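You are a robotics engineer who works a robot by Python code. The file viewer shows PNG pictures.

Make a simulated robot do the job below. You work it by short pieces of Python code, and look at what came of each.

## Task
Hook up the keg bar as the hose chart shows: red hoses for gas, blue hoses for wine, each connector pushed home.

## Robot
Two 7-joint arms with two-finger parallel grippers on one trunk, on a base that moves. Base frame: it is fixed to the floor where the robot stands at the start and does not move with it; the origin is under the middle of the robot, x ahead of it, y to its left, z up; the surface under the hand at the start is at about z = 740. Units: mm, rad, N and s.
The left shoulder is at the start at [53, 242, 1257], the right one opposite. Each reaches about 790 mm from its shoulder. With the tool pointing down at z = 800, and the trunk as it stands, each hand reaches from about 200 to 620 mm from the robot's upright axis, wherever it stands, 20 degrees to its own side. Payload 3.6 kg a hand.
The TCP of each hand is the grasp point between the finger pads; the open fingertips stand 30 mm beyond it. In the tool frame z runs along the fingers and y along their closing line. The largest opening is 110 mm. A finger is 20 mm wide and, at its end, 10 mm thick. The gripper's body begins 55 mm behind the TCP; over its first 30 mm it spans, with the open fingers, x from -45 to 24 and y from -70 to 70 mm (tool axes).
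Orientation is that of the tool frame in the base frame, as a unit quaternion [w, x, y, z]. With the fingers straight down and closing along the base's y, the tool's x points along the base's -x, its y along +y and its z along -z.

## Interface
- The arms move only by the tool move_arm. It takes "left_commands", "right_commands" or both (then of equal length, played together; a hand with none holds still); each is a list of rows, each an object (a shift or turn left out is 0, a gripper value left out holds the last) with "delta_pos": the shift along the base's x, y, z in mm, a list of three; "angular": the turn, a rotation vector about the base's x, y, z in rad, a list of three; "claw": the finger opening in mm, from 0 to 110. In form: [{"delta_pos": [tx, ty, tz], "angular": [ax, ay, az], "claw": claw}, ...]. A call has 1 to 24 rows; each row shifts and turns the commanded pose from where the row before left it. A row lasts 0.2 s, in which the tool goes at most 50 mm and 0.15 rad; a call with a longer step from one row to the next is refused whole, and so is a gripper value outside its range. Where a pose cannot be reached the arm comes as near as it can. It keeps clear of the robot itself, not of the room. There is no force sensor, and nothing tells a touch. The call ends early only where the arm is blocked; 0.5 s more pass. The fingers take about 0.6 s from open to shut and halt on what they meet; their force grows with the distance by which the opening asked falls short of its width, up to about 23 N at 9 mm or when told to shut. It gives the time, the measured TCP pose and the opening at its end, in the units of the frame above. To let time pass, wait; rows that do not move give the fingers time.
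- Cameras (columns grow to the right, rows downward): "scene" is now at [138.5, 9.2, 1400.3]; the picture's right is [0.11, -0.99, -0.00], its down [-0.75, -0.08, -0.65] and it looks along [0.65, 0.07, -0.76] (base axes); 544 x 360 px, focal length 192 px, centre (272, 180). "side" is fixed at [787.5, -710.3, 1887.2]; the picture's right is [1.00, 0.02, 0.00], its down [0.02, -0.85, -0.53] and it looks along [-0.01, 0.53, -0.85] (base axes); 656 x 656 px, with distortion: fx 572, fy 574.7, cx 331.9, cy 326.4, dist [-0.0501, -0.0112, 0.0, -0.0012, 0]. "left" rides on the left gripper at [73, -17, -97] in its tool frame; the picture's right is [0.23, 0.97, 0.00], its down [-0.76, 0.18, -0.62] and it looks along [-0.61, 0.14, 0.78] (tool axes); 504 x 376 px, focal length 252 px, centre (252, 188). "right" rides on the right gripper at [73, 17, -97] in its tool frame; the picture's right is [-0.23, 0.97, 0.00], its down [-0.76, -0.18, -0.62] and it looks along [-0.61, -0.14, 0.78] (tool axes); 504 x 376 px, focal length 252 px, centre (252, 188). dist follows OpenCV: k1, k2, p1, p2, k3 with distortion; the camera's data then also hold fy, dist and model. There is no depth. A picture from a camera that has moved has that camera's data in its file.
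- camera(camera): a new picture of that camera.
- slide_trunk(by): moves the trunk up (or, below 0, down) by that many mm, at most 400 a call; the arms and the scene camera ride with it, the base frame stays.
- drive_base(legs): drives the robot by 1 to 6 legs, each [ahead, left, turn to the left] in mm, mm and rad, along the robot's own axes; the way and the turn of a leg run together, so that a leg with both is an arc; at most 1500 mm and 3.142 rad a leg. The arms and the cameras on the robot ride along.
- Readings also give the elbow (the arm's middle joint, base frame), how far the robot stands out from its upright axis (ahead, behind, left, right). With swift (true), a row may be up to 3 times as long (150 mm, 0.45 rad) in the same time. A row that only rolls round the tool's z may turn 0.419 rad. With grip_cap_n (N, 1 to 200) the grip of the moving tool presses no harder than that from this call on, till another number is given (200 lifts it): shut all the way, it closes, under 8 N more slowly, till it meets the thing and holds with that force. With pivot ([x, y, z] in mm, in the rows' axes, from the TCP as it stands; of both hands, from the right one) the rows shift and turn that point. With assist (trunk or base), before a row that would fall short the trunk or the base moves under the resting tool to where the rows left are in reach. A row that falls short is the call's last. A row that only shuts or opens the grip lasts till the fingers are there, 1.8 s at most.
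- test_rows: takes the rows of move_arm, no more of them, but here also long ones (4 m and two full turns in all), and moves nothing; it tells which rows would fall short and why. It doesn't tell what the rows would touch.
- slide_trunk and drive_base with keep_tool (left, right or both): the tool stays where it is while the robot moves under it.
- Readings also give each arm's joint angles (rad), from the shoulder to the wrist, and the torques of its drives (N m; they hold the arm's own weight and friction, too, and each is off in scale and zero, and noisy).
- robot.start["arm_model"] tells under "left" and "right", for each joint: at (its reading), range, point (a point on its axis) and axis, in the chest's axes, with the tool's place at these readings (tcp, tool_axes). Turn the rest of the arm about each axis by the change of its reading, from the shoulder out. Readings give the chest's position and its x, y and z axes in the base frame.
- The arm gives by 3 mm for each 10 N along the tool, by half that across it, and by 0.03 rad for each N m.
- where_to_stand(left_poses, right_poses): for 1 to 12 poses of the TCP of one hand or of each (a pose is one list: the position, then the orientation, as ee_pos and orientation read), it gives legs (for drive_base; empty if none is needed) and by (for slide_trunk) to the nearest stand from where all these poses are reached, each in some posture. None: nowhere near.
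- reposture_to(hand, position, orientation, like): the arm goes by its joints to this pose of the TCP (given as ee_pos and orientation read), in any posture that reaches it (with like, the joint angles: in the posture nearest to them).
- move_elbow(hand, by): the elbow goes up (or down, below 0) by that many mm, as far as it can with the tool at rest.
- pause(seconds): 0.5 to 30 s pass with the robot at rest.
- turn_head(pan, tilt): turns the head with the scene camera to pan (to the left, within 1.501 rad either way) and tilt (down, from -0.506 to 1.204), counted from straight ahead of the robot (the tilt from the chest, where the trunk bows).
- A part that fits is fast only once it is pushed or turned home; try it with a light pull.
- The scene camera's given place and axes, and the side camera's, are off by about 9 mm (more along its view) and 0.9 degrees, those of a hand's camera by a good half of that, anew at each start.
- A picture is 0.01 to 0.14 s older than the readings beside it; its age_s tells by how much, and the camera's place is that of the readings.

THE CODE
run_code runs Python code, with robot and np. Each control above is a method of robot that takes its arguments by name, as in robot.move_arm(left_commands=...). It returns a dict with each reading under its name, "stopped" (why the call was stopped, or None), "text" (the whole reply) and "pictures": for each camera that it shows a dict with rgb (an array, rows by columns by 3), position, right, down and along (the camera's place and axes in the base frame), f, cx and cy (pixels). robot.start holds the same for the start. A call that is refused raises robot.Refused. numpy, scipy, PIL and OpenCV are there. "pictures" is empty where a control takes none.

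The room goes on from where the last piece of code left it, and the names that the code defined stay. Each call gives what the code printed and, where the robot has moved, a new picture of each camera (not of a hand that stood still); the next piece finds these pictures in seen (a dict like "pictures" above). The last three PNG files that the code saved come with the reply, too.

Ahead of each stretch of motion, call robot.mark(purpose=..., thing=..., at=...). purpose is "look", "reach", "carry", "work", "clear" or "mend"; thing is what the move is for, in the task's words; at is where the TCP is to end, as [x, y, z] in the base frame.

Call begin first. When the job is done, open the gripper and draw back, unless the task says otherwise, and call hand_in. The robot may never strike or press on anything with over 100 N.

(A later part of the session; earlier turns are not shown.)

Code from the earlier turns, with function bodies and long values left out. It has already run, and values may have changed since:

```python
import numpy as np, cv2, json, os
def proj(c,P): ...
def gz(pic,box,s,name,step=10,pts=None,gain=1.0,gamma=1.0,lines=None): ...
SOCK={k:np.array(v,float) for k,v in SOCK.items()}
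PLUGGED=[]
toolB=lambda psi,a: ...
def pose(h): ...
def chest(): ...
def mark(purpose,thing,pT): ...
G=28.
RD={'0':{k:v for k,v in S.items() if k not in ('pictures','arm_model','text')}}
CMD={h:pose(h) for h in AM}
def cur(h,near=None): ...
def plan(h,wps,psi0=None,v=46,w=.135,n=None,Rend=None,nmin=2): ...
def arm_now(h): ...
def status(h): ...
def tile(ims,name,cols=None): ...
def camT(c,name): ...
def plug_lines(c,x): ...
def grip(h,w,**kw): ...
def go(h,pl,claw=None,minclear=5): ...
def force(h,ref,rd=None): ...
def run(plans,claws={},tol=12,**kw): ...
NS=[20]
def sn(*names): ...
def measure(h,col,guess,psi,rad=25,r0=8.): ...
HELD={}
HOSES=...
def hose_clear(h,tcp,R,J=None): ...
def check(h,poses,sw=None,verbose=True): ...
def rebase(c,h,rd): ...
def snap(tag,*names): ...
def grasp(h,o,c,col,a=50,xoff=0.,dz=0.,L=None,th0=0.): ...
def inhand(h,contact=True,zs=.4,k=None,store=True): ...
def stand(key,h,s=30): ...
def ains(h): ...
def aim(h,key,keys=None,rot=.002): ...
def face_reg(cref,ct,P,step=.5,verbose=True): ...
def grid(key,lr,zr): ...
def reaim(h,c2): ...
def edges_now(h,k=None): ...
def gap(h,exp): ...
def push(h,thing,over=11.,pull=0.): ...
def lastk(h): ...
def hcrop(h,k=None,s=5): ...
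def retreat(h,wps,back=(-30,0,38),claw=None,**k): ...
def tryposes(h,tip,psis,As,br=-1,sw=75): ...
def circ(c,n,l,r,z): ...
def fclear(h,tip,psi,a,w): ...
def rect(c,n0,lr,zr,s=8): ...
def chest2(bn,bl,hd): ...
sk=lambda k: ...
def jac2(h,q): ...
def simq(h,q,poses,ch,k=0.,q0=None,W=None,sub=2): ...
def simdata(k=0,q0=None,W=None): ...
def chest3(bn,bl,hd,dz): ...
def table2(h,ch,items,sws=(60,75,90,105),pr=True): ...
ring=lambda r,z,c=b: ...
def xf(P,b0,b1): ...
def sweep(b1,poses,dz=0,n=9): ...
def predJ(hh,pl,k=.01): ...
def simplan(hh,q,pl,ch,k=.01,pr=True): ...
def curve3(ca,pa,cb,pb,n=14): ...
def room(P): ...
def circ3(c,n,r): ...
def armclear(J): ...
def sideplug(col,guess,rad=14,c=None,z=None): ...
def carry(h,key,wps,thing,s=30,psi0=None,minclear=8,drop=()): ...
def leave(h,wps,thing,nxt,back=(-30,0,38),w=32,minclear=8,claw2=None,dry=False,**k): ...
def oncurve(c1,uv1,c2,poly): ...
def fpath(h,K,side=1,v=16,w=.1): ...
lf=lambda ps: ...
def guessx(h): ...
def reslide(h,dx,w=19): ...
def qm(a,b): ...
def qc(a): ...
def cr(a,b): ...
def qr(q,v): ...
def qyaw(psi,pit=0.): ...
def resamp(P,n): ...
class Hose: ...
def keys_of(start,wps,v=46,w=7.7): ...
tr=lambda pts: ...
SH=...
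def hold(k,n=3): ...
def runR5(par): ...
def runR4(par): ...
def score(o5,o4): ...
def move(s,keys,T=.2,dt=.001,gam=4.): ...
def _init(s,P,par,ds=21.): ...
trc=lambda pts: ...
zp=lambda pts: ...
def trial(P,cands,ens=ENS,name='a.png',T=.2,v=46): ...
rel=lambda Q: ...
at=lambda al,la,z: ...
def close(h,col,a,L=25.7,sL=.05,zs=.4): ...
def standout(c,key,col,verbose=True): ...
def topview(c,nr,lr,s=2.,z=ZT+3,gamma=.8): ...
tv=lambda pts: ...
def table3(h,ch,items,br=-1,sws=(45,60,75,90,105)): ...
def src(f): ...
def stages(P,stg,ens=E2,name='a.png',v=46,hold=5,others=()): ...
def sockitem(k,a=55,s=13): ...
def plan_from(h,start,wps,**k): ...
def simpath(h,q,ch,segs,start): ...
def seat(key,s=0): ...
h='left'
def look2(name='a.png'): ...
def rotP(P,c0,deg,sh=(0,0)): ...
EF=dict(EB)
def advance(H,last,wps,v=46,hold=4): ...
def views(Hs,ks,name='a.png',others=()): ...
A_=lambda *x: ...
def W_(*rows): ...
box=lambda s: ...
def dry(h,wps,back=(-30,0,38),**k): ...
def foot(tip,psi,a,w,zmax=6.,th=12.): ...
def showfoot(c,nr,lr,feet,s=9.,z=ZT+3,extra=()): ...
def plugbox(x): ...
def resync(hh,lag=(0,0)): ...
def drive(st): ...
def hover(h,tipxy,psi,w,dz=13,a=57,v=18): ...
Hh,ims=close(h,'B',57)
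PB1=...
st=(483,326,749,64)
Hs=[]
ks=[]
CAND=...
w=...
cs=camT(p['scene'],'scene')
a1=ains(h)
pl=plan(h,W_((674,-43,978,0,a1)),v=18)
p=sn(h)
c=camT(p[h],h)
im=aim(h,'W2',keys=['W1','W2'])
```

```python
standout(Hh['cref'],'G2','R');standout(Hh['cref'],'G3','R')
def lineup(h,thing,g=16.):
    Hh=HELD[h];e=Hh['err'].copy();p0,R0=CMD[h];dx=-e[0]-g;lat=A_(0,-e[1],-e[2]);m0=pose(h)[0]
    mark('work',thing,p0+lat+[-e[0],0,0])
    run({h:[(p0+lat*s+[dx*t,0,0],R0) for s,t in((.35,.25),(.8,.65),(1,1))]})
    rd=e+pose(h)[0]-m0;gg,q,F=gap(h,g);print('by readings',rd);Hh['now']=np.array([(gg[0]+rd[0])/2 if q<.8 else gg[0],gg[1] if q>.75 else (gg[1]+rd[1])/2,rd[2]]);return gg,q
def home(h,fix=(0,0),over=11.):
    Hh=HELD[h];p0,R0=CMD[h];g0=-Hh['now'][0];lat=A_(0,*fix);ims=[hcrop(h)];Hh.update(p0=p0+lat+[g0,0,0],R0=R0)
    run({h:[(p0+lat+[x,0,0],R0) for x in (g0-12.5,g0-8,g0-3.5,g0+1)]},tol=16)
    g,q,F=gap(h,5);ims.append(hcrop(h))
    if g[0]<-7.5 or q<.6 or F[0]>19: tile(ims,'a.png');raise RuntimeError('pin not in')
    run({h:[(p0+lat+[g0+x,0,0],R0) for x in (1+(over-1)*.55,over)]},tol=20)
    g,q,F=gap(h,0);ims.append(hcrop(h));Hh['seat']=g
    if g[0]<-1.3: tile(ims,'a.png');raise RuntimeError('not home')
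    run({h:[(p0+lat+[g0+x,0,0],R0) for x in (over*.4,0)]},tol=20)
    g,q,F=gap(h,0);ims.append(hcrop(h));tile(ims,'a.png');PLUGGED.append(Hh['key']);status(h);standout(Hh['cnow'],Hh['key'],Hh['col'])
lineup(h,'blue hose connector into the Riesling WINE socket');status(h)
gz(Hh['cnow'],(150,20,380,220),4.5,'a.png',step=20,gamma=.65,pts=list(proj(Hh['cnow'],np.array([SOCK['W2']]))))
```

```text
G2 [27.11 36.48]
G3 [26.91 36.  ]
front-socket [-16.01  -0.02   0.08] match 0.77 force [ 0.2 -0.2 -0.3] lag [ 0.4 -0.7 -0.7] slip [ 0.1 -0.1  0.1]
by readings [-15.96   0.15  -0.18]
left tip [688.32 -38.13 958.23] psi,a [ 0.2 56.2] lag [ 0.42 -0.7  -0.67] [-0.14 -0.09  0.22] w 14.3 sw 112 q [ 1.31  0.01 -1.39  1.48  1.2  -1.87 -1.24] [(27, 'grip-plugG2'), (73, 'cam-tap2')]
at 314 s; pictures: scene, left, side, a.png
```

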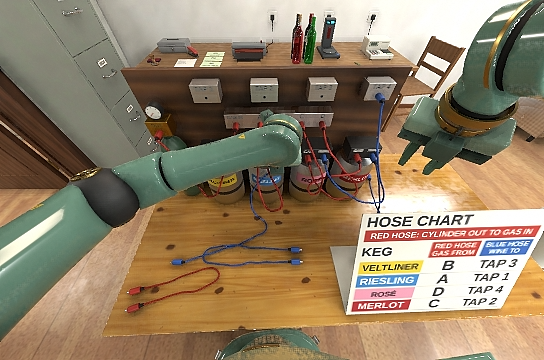

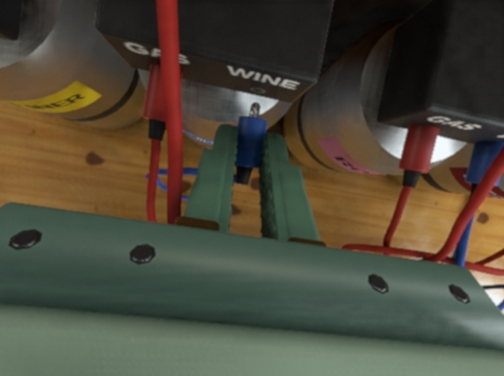

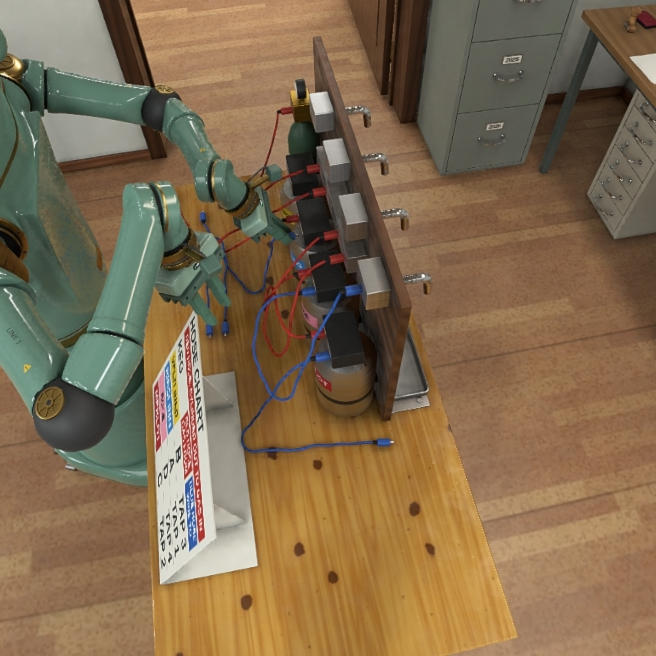

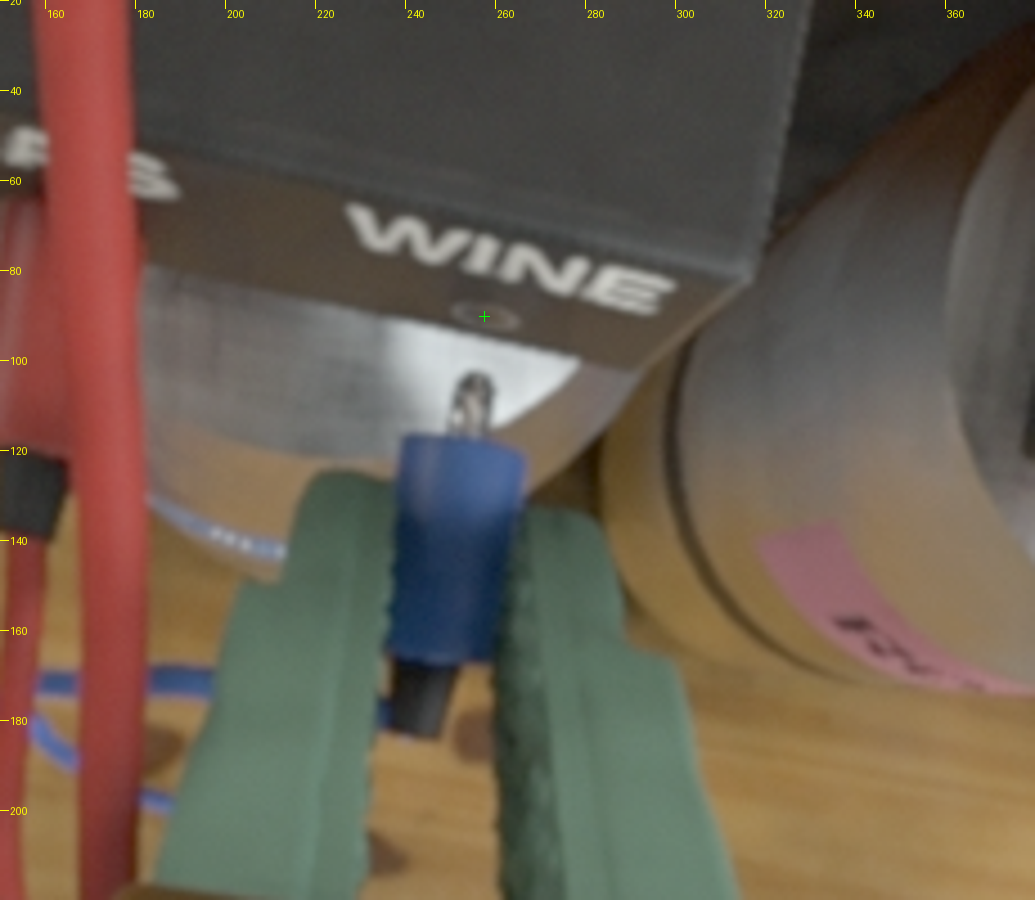

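```python
home(h,fix=(-.3,0))
c=Hh['cnow'];standout(c,'G2','R');standout(c,'G3','R')
gz(c,(120,60,300,200),7,'b.png',step=20,gamma=.65,pts=list(proj(c,np.array([SOCK[k]-[x_,0,-z_] for k in('W2','G2') for x_,z_ in((0,7.5),(25.7,7.5),(35.4,3.2))]))))
```

```text
front-socket [-4.33  0.27  0.34] match 0.78 force [ 9.1 -2.9  2.3] lag [-4.3 -0.7  1. ] slip [ 0.4 -0.2  0. ]
front-socket [0.04 0.26 0.52] match 0.77 force [25.  -7.4  0.6] lag [-9.5 -0.7  0.4] slip [ 0.4 -0.2  0.1]
front-socket [0.01 0.29 0.34] match 0.76 force [-0.7 -1.5  3.3] lag [-0.4 -0.4 -0.1] slip [ 0.4 -0.3 -0.1]
left tip [703.36 -38.09 958.76] psi,a [ 0.2 56.5] lag [-0.42 -0.37 -0.07] [-0.11  0.16  0.22] w 14.3 sw 112 q [ 1.32 -0.01 -1.38  1.4   1.19 -1.82 -1.31] [(19, 'grip-plugW2'), (57, 'cam-tap2')]
W2 [26.26 35.31]
G2 [27.01 36.21]
G3 [26.3  35.63]
at 316 s; pictures: scene, left, side, a.png, b.png
```

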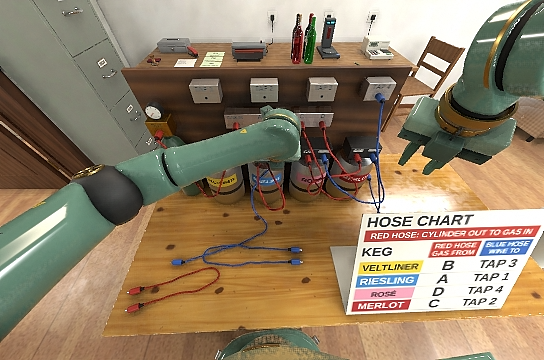

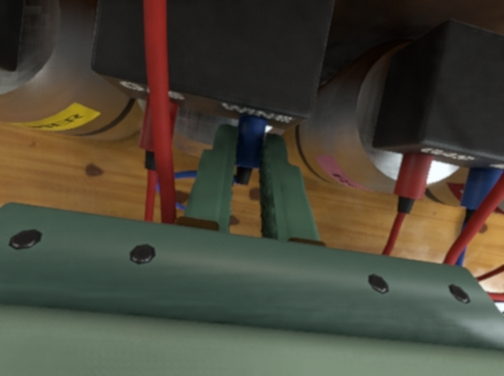

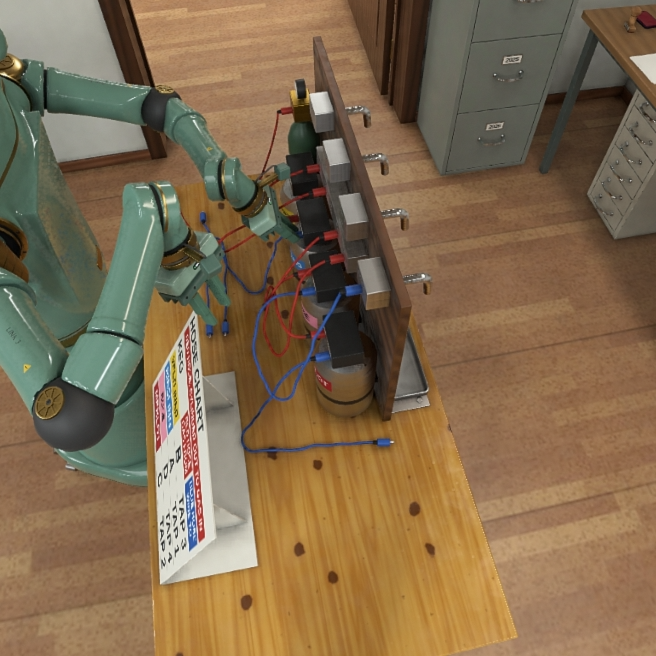

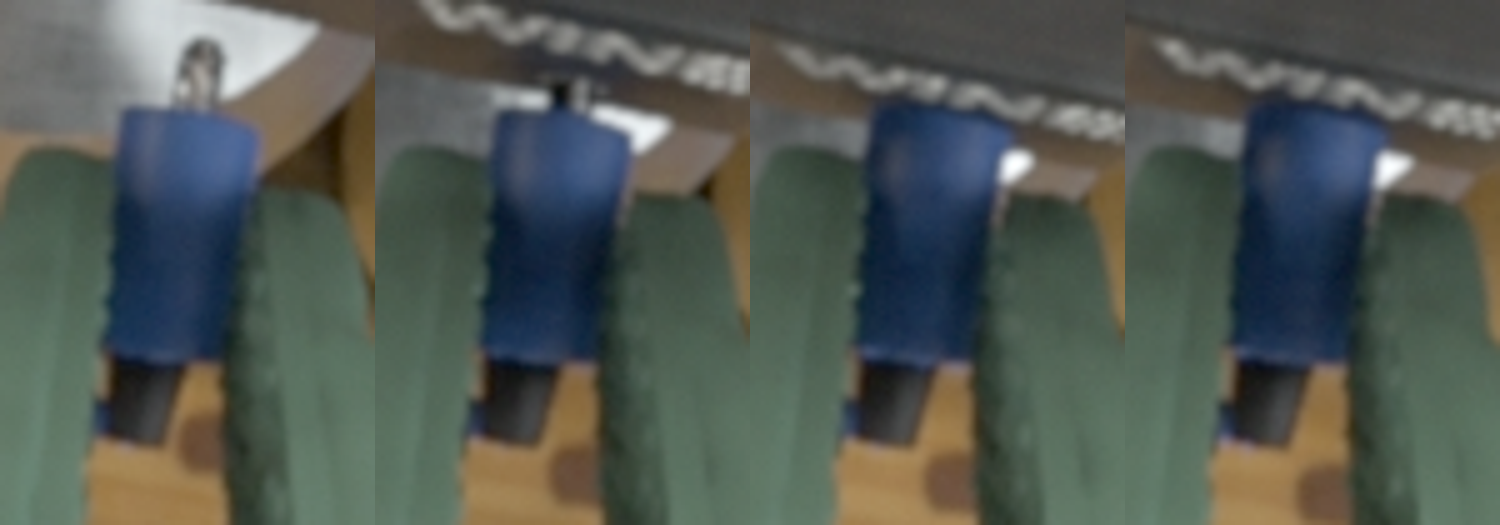

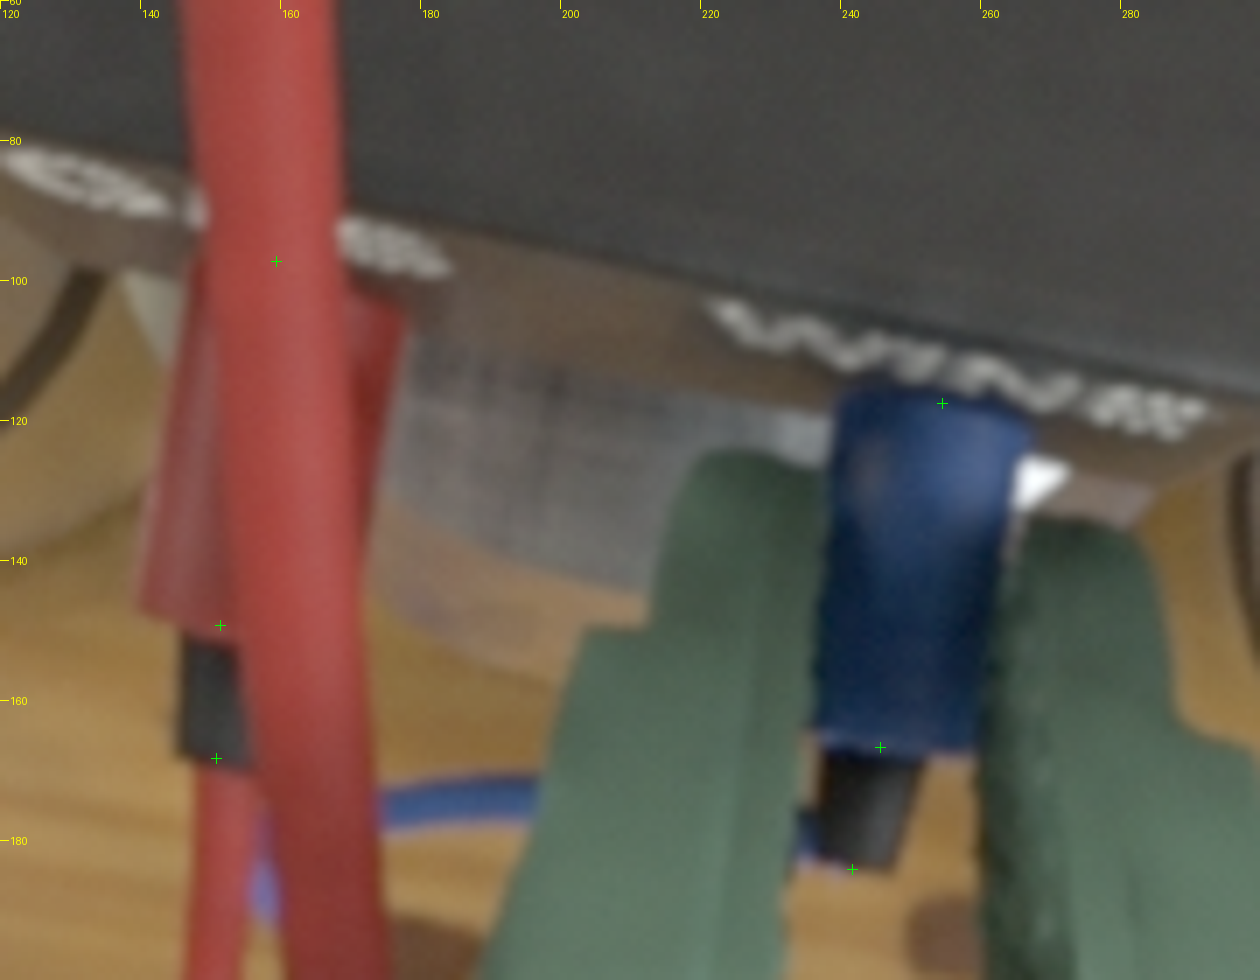

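```python
P,psi,a=cur(h);tg=P+A_(0,48,0)
pl=plan(h,[(P+A_(-13,1,22),0,a),(P+A_(-14,46,23),0,a),(tg+A_(-7,0,11),0,a)],v=17)
simplan(h,arm_now(h)[0],pl,chest());check(h,pl)
mark('clear','blue hose connector in the Riesling WINE socket',pl[2][0]);grip(h,24)
mark('reach','red hose connector in the Riesling GAS socket, not quite home',tg-G*toolB(0,a)[:,2])
run({h:pl});status(h)
p=sn(h);c=camT(p[h],h)
gz(c,(150,40,380,240),5,'a.png',step=20,gamma=.65,pts=list(proj(c,np.array([SOCK[k]-[x_,0,-z_] for k in('W2','G2') for x_,z_ in((0,7.5),(25.7,7.5),(35.4,3.2))]))))
standout(c,'G2','R');standout(c,'W2','B')
```

```text
sim sw [112 112 112 112 111 111 112] margin 0.40 row 0 joint 2 arm (140, 'plugA') all (26, 'grip-plugW2') hose (-7, 'grip-A')
left 7 rows; clear ((26, 'grip-plugW2'), 0) hose ((-7, 'grip-A'), 2) | every row is in reach
left tip [695.81   8.86 969.52] psi,a [-0.3 56.6] lag [-0.91 -1.25 -0.27] [-0.19  0.31 -0.29] w 24.3 sw 111 q [ 1.32  0.15 -1.35  1.59  1.25 -1.88 -1.29] [(32, 'grip-plugG2'), (64, 'cam-tap2')]
G2 [27.49 36.57]
W2 [26.7  35.99]
at 319 s; pictures: scene, left, side, a.png
```

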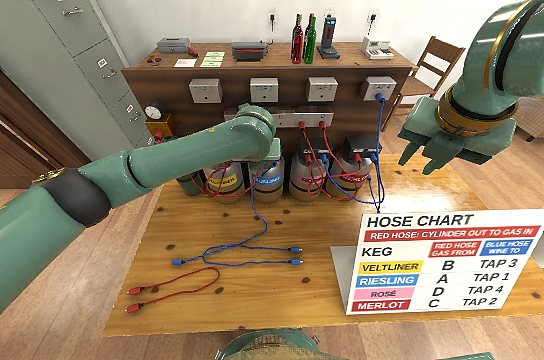

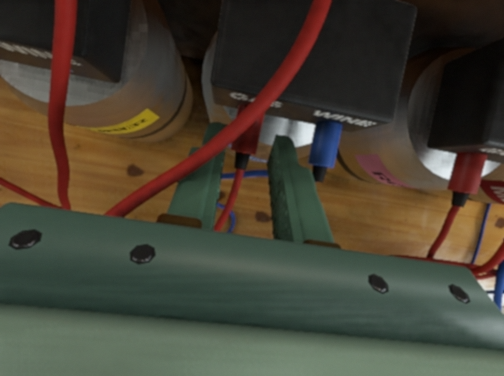

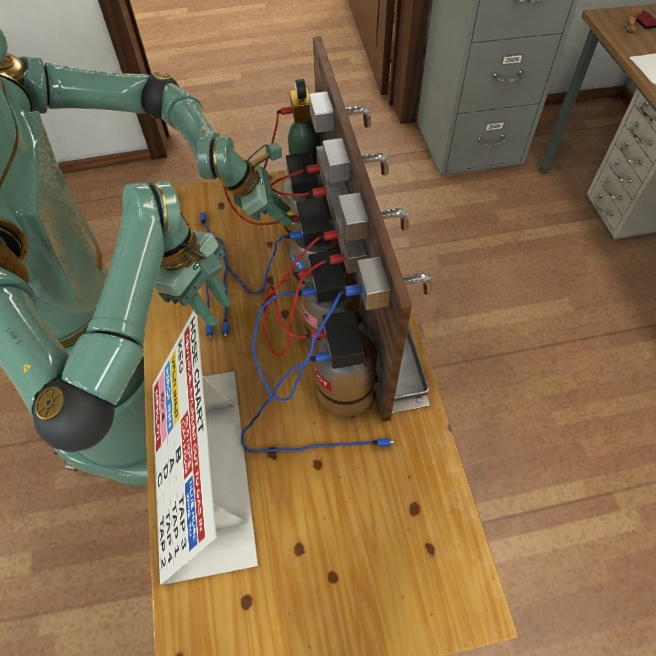

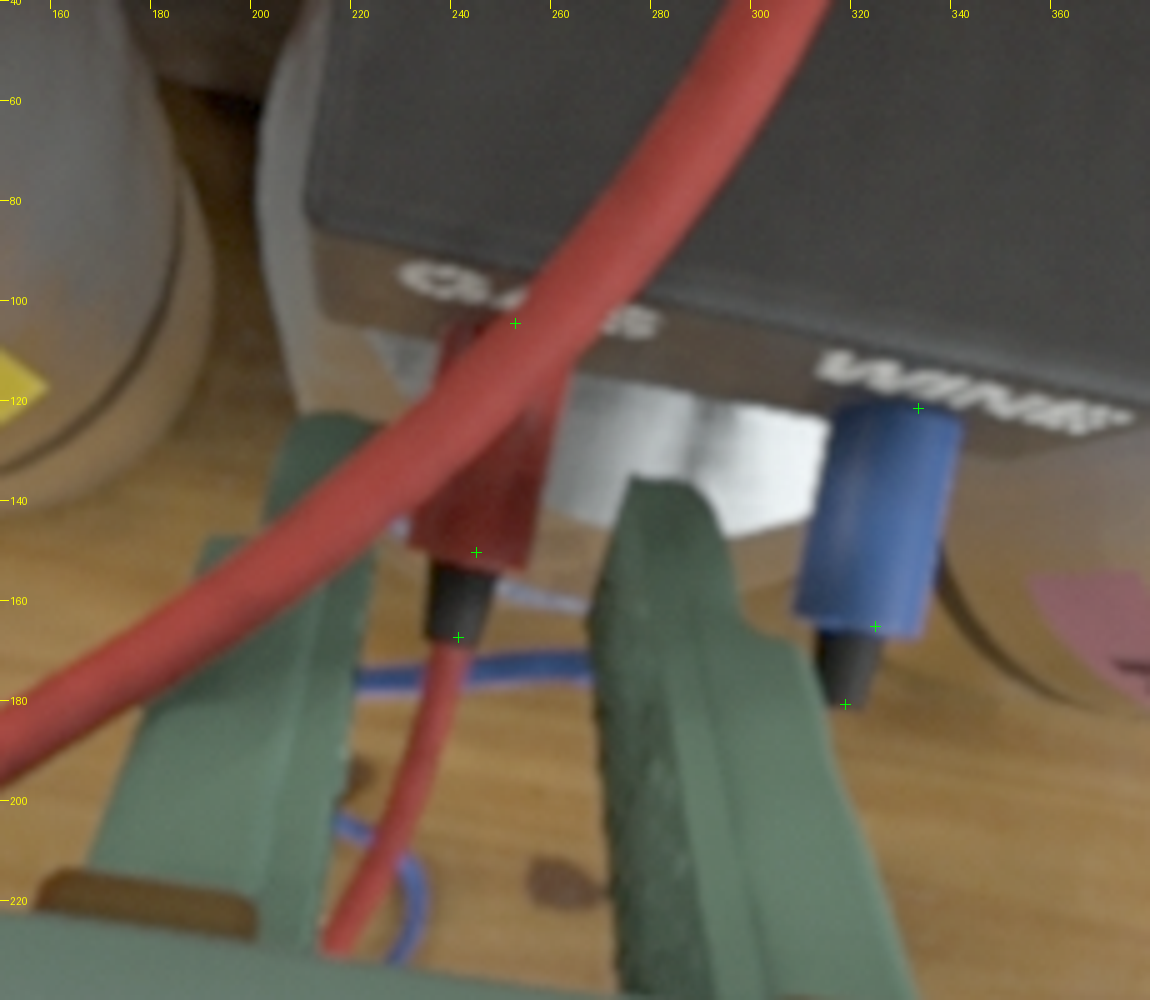

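```python
P,psi,a=cur(h);run({h:plan(h,[(P+A_(7.6,1.0,-11),0,a)],v=8,n=2)});grip(h,0);status(h)
p=sn(h);k0=str(NS[0]);c0=camT(p[h],h);a0=gz(c0,(200,85,400,215),5,None,step=20,gamma=.65);s0=[standout(c0,'G2','R'),standout(c0,'W2','B')]
p0,R0=CMD[h];mark('work','red hose connector into the Riesling GAS socket',p0+[.8,0,0])
run({h:[(p0+[x,0,0],R0) for x in(4,8,11.5)]},tol=20);p=sn(h);c1=camT(p[h],h);print(force(h,RD[k0]).round(1));status(h)
run({h:[(p0+[x,0,0],R0) for x in(5,.8)]},tol=20);p=sn(h);c2=camT(p[h],h);print(force(h,RD[k0]).round(1));status(h)
s1=[standout(c2,'G2','R'),standout(c2,'W2','B')]
tile([a0,gz(c2,(200,85,400,215),5,None,step=20,gamma=.65)],'a.png',cols=1)
```

```text
left tip [704.21  11.09 959.  ] psi,a [-0.3 56.7] lag [-0.07 -0.07  0.23] [-0.07  0.41 -0.26] w 14.7 sw 111 q [ 1.31  0.14 -1.36  1.54  1.21 -1.82 -1.34] [(19, 'grip-plugG2'), (55, 'cam-tap2')]
G2 [27.1  36.48]
W2 [26.42 35.67]
[23.1 -4.3 -0.6]
left tip [704.54  10.17 959.35] psi,a [-0.3 57.6] lag [-10.86  -1.05   0.83] [ 0.03  1.35 -0.25] w 14.7 sw 111 q [ 1.31  0.13 -1.35  1.5   1.23 -1.81 -1.37] [(19, 'grip-plugG2'), (52, 'cam-tap2')]
[ 3.3 -2.3 -2.2]
left tip [704.52  10.16 959.1 ] psi,a [-0.2 56.7] lag [-0.57 -1.06  0.33] [ 0.04  0.4  -0.22] w 14.7 sw 111 q [ 1.31  0.14 -1.36  1.54  1.21 -1.83 -1.34] [(19, 'grip-plugG2'), (55, 'cam-tap2')]
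G2 [27.23 36.42]
W2 [27.12 36.39]
at 322 s; pictures: scene, left, side, a.png
```

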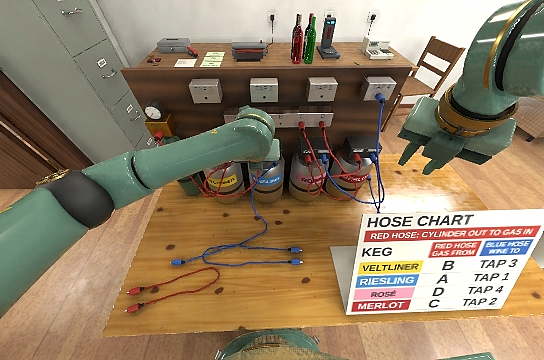

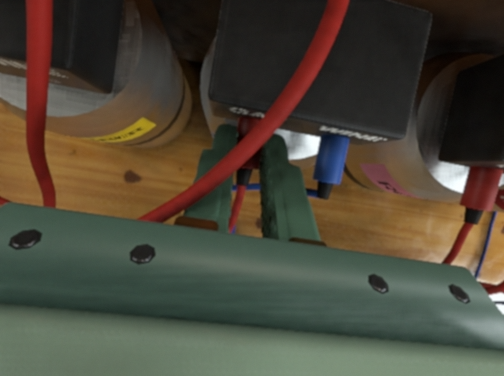

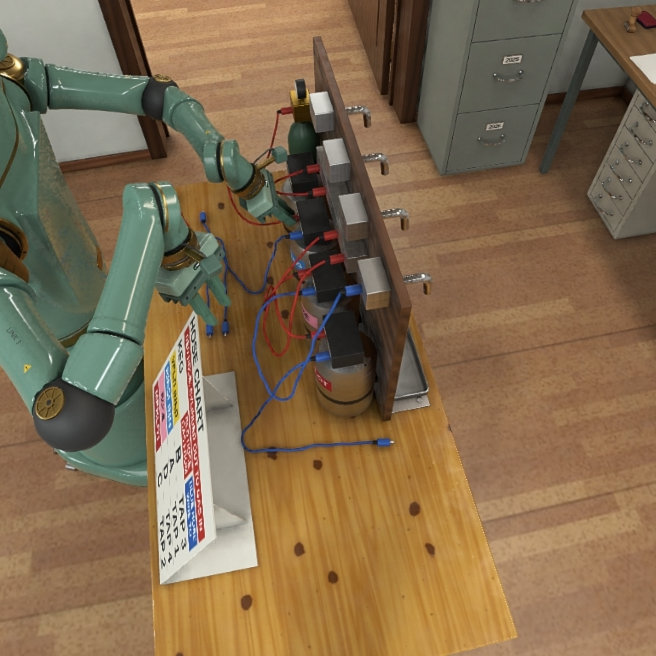

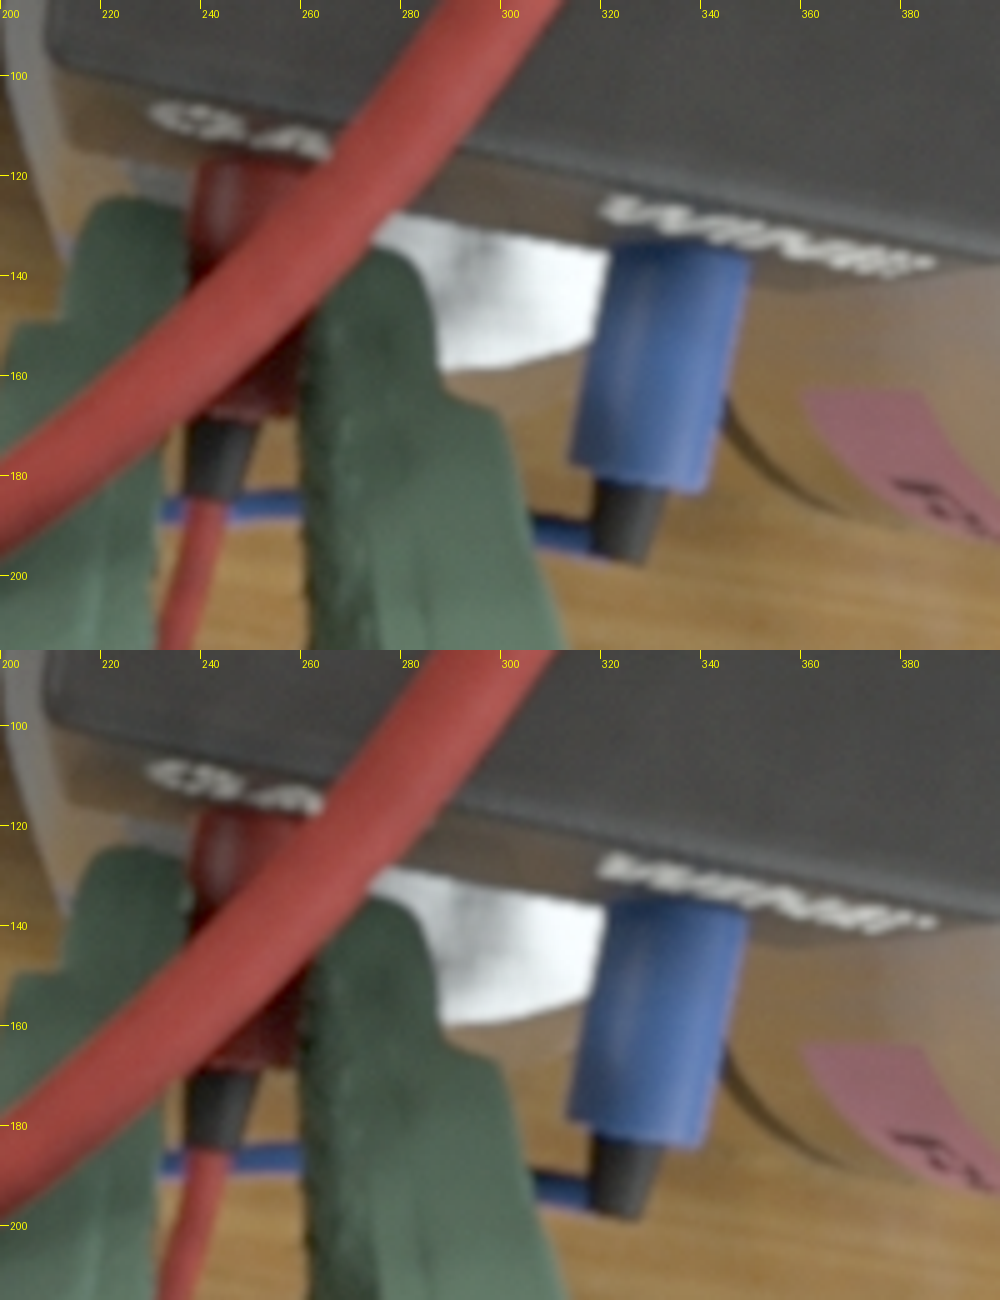

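```python
leave(h,W_((640,0,1075,3,57),(560,150,1090,45,57),(440,350,900,95,57)),'red hose connector in the Riesling GAS socket',None,w=24,claw2=32.)
p=look2();cs=camT(p['scene'],'scene');tile([topview(cs,(320,700),(-300,410),s=2.)],'b.png')
```

```text
left 18 rows; clear ((37, 'grip-plugG2'), 0) hose ((9, 'grip-A'), 2) | every row is in reach
sim sw [111 111 109 105  98  92  87  82  78  75  72  71  70  70  70  71  71  71] margin 0.19 row 14 joint 4 arm (149, 'plugA') all (37, 'grip-plugG2') hose (-2, 'grip-A')
left tip [441.63 349.74 900.16] psi,a [95.2 56.8] lag [ 1.71 -0.33  0.12] [0.16 0.03 0.22] w 31.6 sw 71 q [ 1.74  0.88 -2.17  2.27  1.88 -2.1   0.64] [(184, 'grip-table'), (221, 'wrist-plugOUT')]
(218, 'plugOUT')
at 327 s; pictures: scene, left, side, a.png, b.png
```

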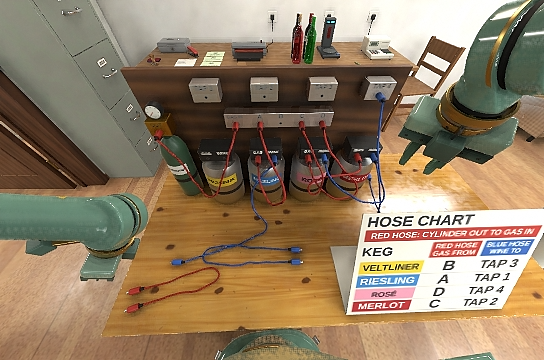

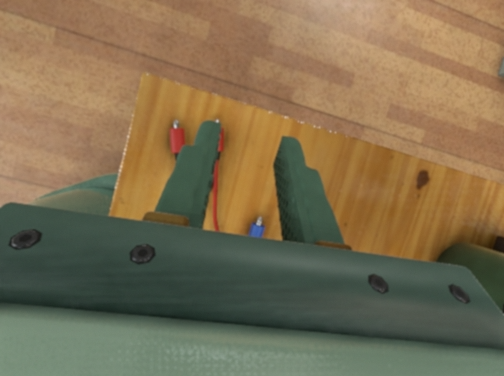

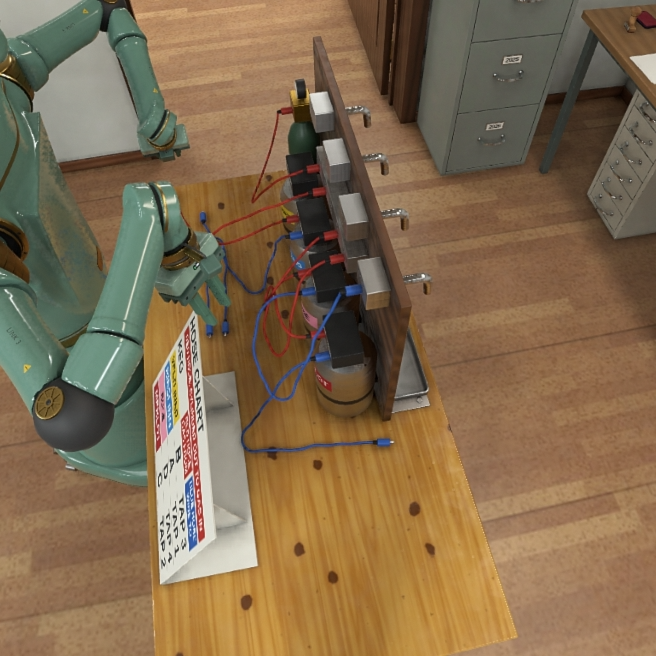

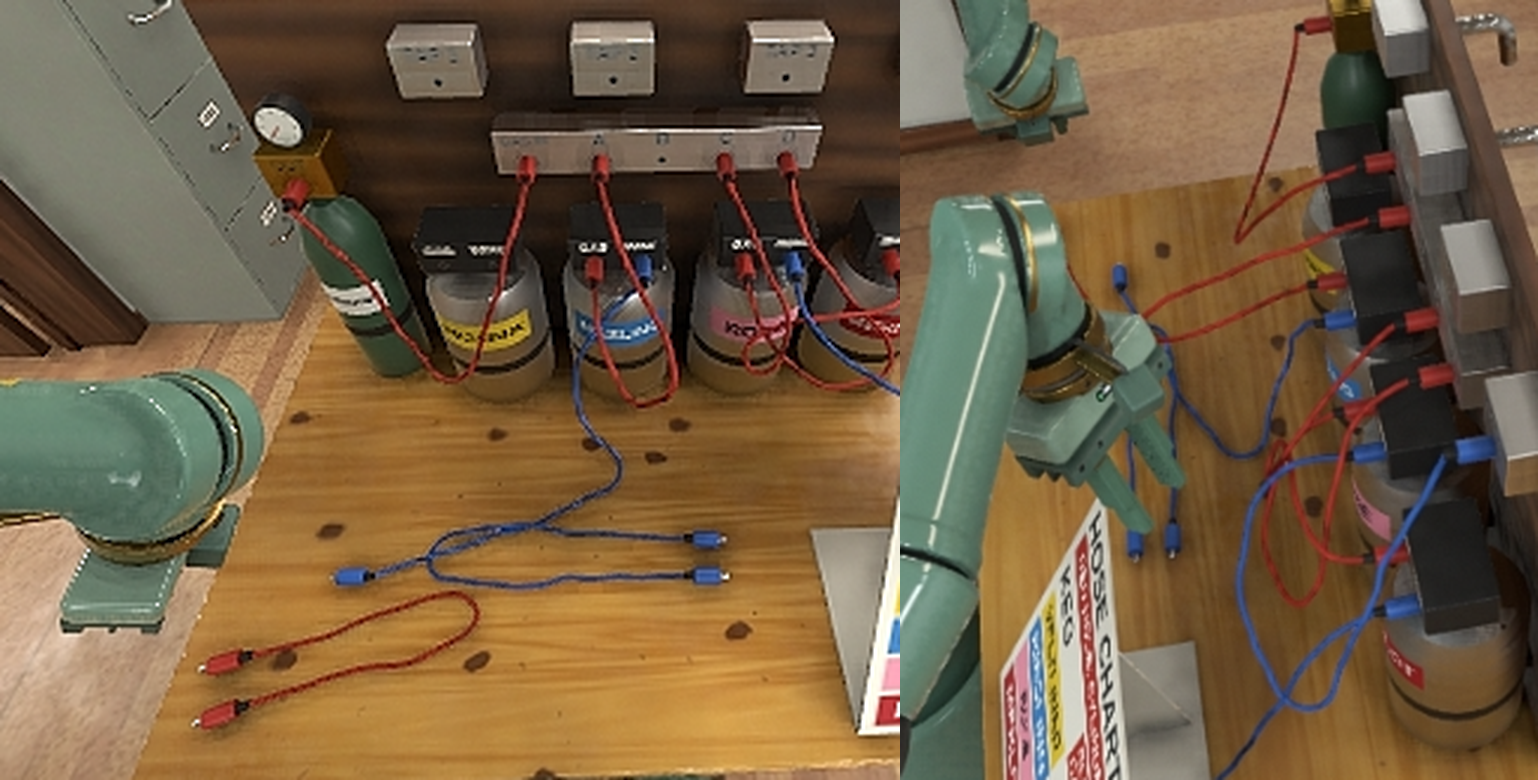

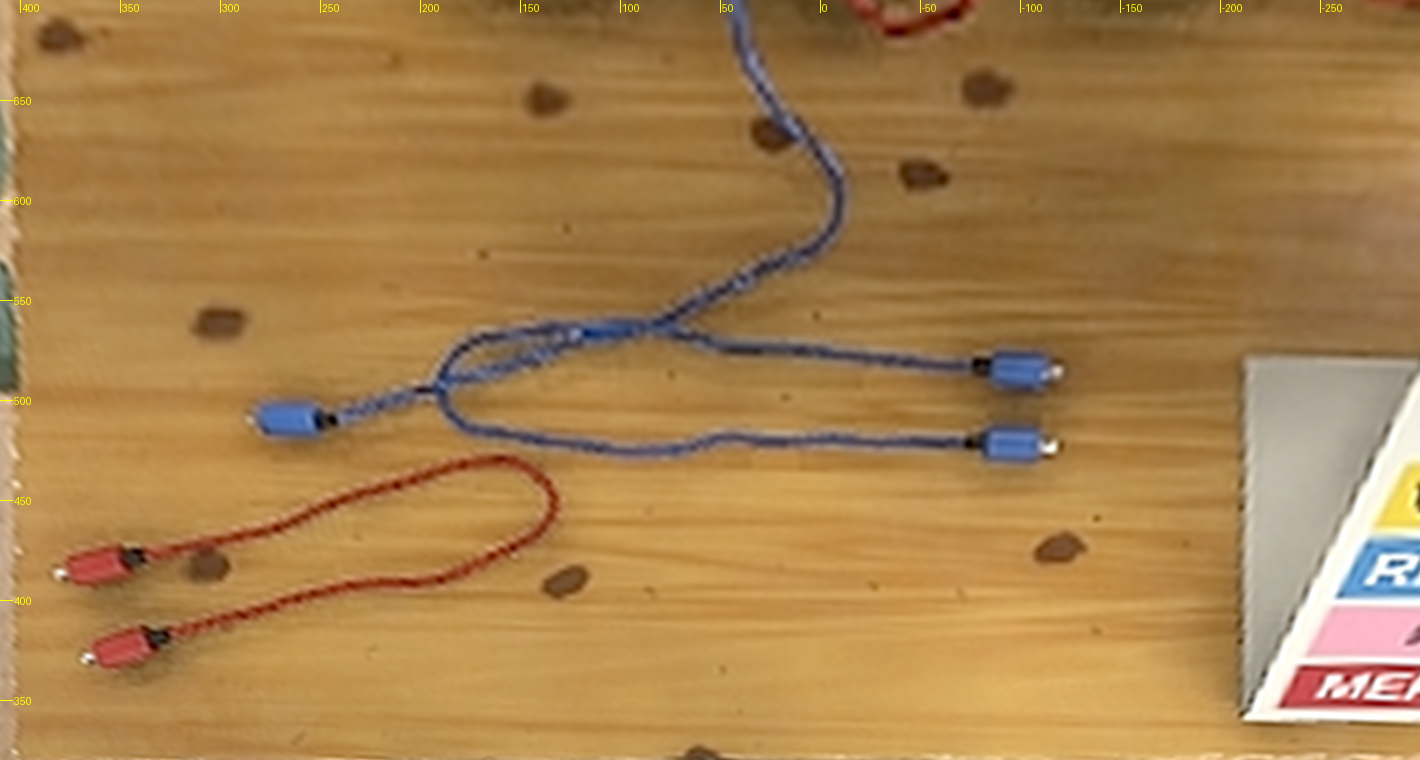

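```python
cd=camT(p['side'],'side');cr_=camT(sn('right')['right'],'right')
tile([gz(cs,(235,110,305,235),7,None,step=10,lines=[proj(cs,np.array(HOSES['A'],float))]),gz(cd,(200,180,330,310),6.7,None,step=10,lines=[proj(cd,np.array(HOSES['A'],float))])],'a.png')
h='right';status(h)
def dry2(h,wps,q=None,back=None,**k):
    P,psi,a=cur(h,wps[0][1]);pl=plan(h,([(P+back,psi,a)] if back is not None else [])+wps,psi0=psi,**k);qs,Js=simplan(h,arm_now(h)[0] if q is None else q,pl,chest());check(h,pl)
    print([(armclear(J)[0],hose_clear(h,p_,R_,J)[0][0]) for (p_,R_),J in zip(pl,Js)]);return pl,qs
pl,qs=dry2(h,W_((490,-150,1070,-65,66),(465,-95,930,-88,60),(480,-97,815,-93,57),(515,-97,788,-93,57)))
```

```text
right tip [ 541.6  -299.32 1095.79] psi,a [-37.8  71.9] lag [ 0.2  -2.91 -0.5 ] [-0.02  0.13 -0.24] w 31.5 sw 95 q [ 1.82  1.2  -1.4   2.35  2.37 -2.33 -0.44] [(122, 'grip-chart'), (194, 'cam-plugT4')]
sim sw [93 89 82 76 72 69 68 69 70 71 73 74 75] margin 0.12 row 1 joint 4 arm (57, 'chart') all (57, 'fore-chart') hose (-13, 'fore-A')
right 13 rows; clear ((5, 'fore-chart'), 12) hose ((-15, 'fore-A'), 12) | every row is in reach
[(206, 146), (215, 147), (230, 143), (237, 114), (239, 91), (224, 65), (200, 48), (173, 32), (142, 13), (112, 9), (81, 19), (63, 0), (57, -13)]
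at 327 s; pictures: scene, side, a.png
```

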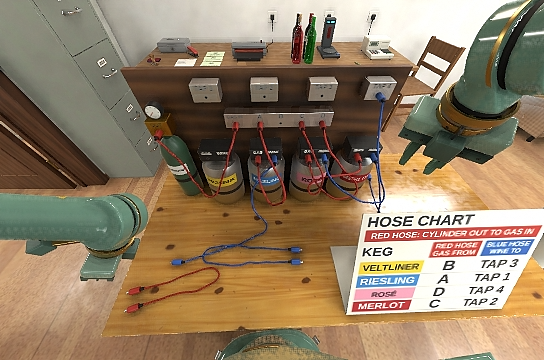

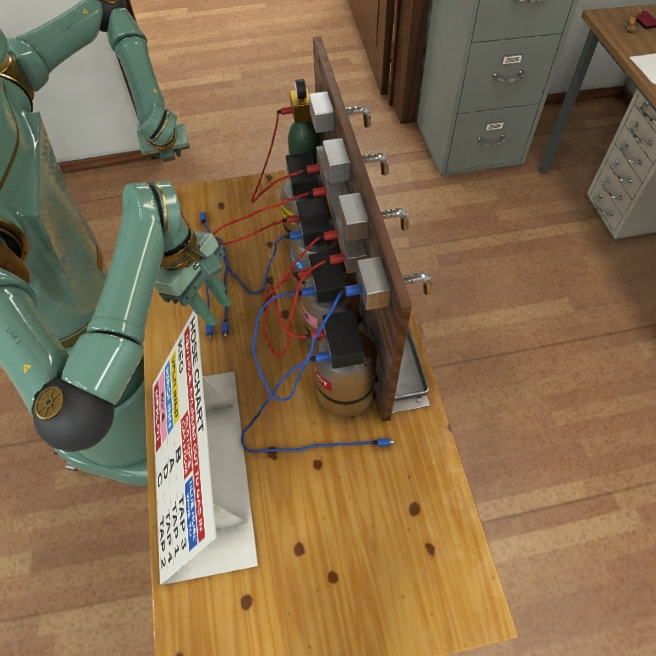

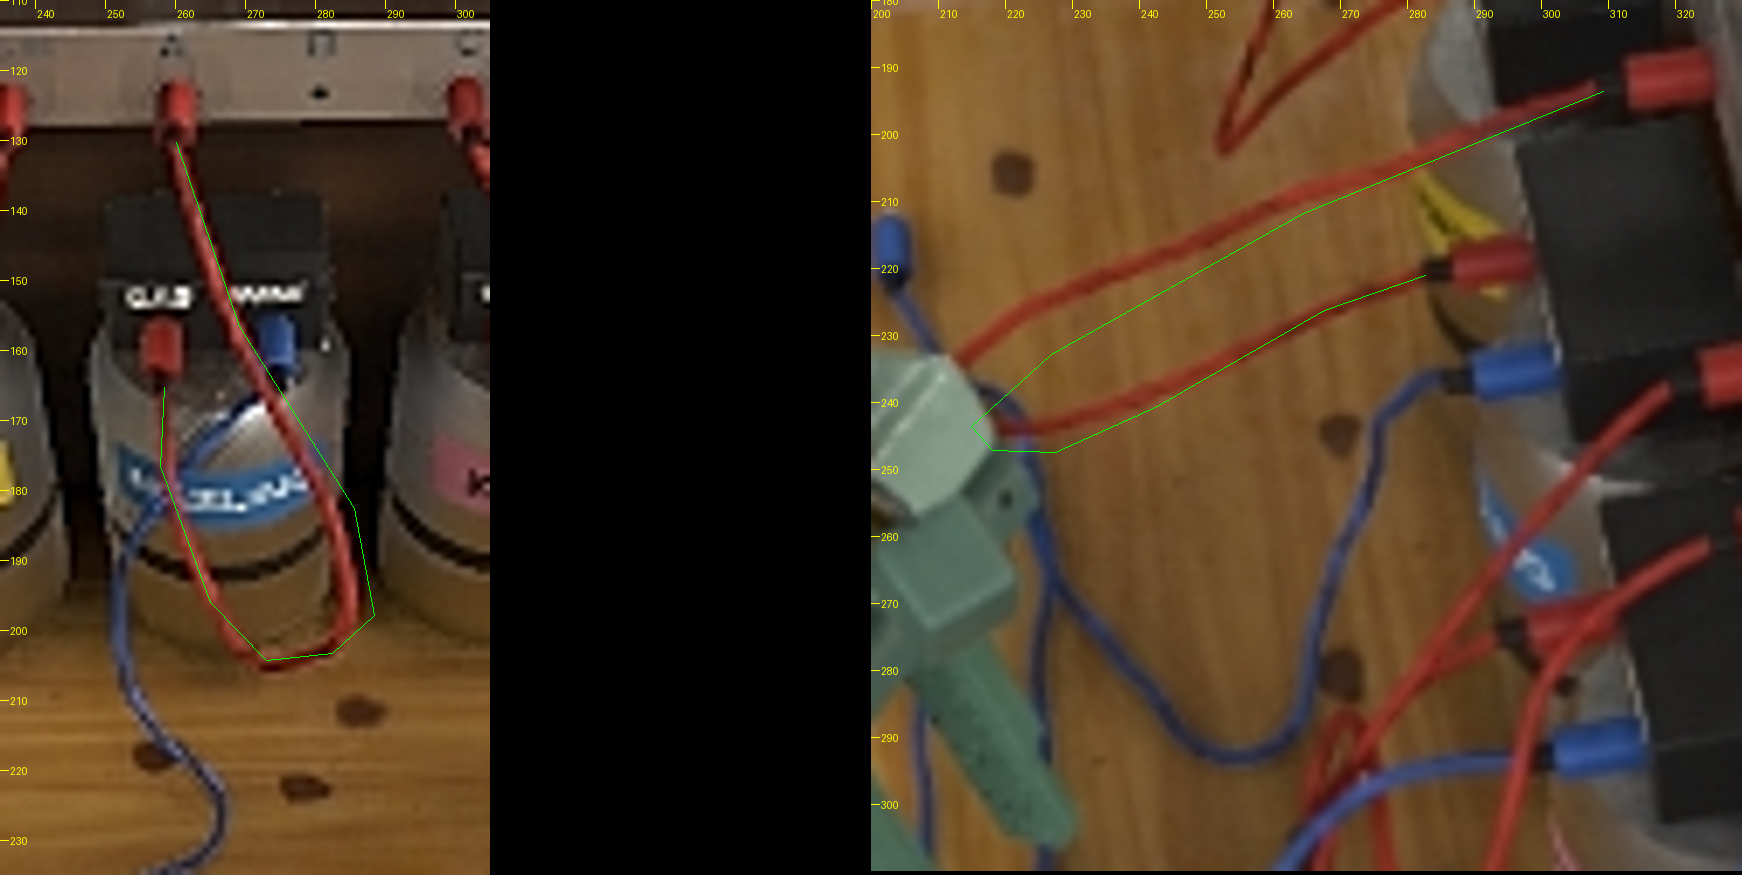

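```python
HOSES['A']=np.array([(744,1,1036),(647,-17,1027),(562,-46,1021),(534,-52,1000),(538,-43,974),(556,-25,945),(591,-6,936),(650,11,948),(684,9,959)],float)
CMD[h]=(np.r_[pose(h)[0][:2],CMD[h][0][2]],CMD[h][1])
pl,qs=dry2(h,W_((490,-150,1070,-65,66),(465,-95,930,-88,60),(490,-97,805,-93,57)))
mark('reach','last blue hose connector',A_(516,-99,750)-G*toolB(-93,57)[:,2]);go(h,pl,claw=28.);print(armclear(arm_now(h)[1]))
o,c=measure(h,'B',[516,-99],-93,r0=7.5)
gz(c,(150,30,380,245),5,'a.png',step=20,lines=plug_lines(c,o['x']))
```

```text
sim sw [93 89 82 76 72 69 68 69 70 72 73 74] margin 0.12 row 1 joint 4 arm (68, 'chart') all (68, 'fore-chart') hose (2, 'grip-A')
right 12 rows; clear ((11, 'fore-chart'), 11) hose ((-2, 'fore-A'), 11) | every row is in reach
[(206, 146), (214, 147), (230, 151), (237, 119), (238, 95), (222, 67), (196, 48), (169, 21), (136, 8), (105, 2), (80, 15), (68, 3)]
right 12 rows; clear ((11, 'fore-chart'), 11) hose ((-2, 'fore-A'), 11) | every row is in reach
right tip [489.64 -96.21 804.1 ] psi,a [-93.4  57.1] lag [-0.18  0.75 -0.88] [ 0.07  0.21 -0.36] w 27.6 sw 76 q [ 1.45  0.08 -2.1   1.61  2.05 -1.97  0.85] [(64, 'fore-chart'), (80, 'upper-chart')]
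(64, 'chart')
found P [ 510.88 -110.16  746.23] psi -87.6 pit 0.0 r 4.59 L 25.59 n [9, 9, 0, 1] rms 0.40
at 329 s; pictures: scene, right, side, a.png
```

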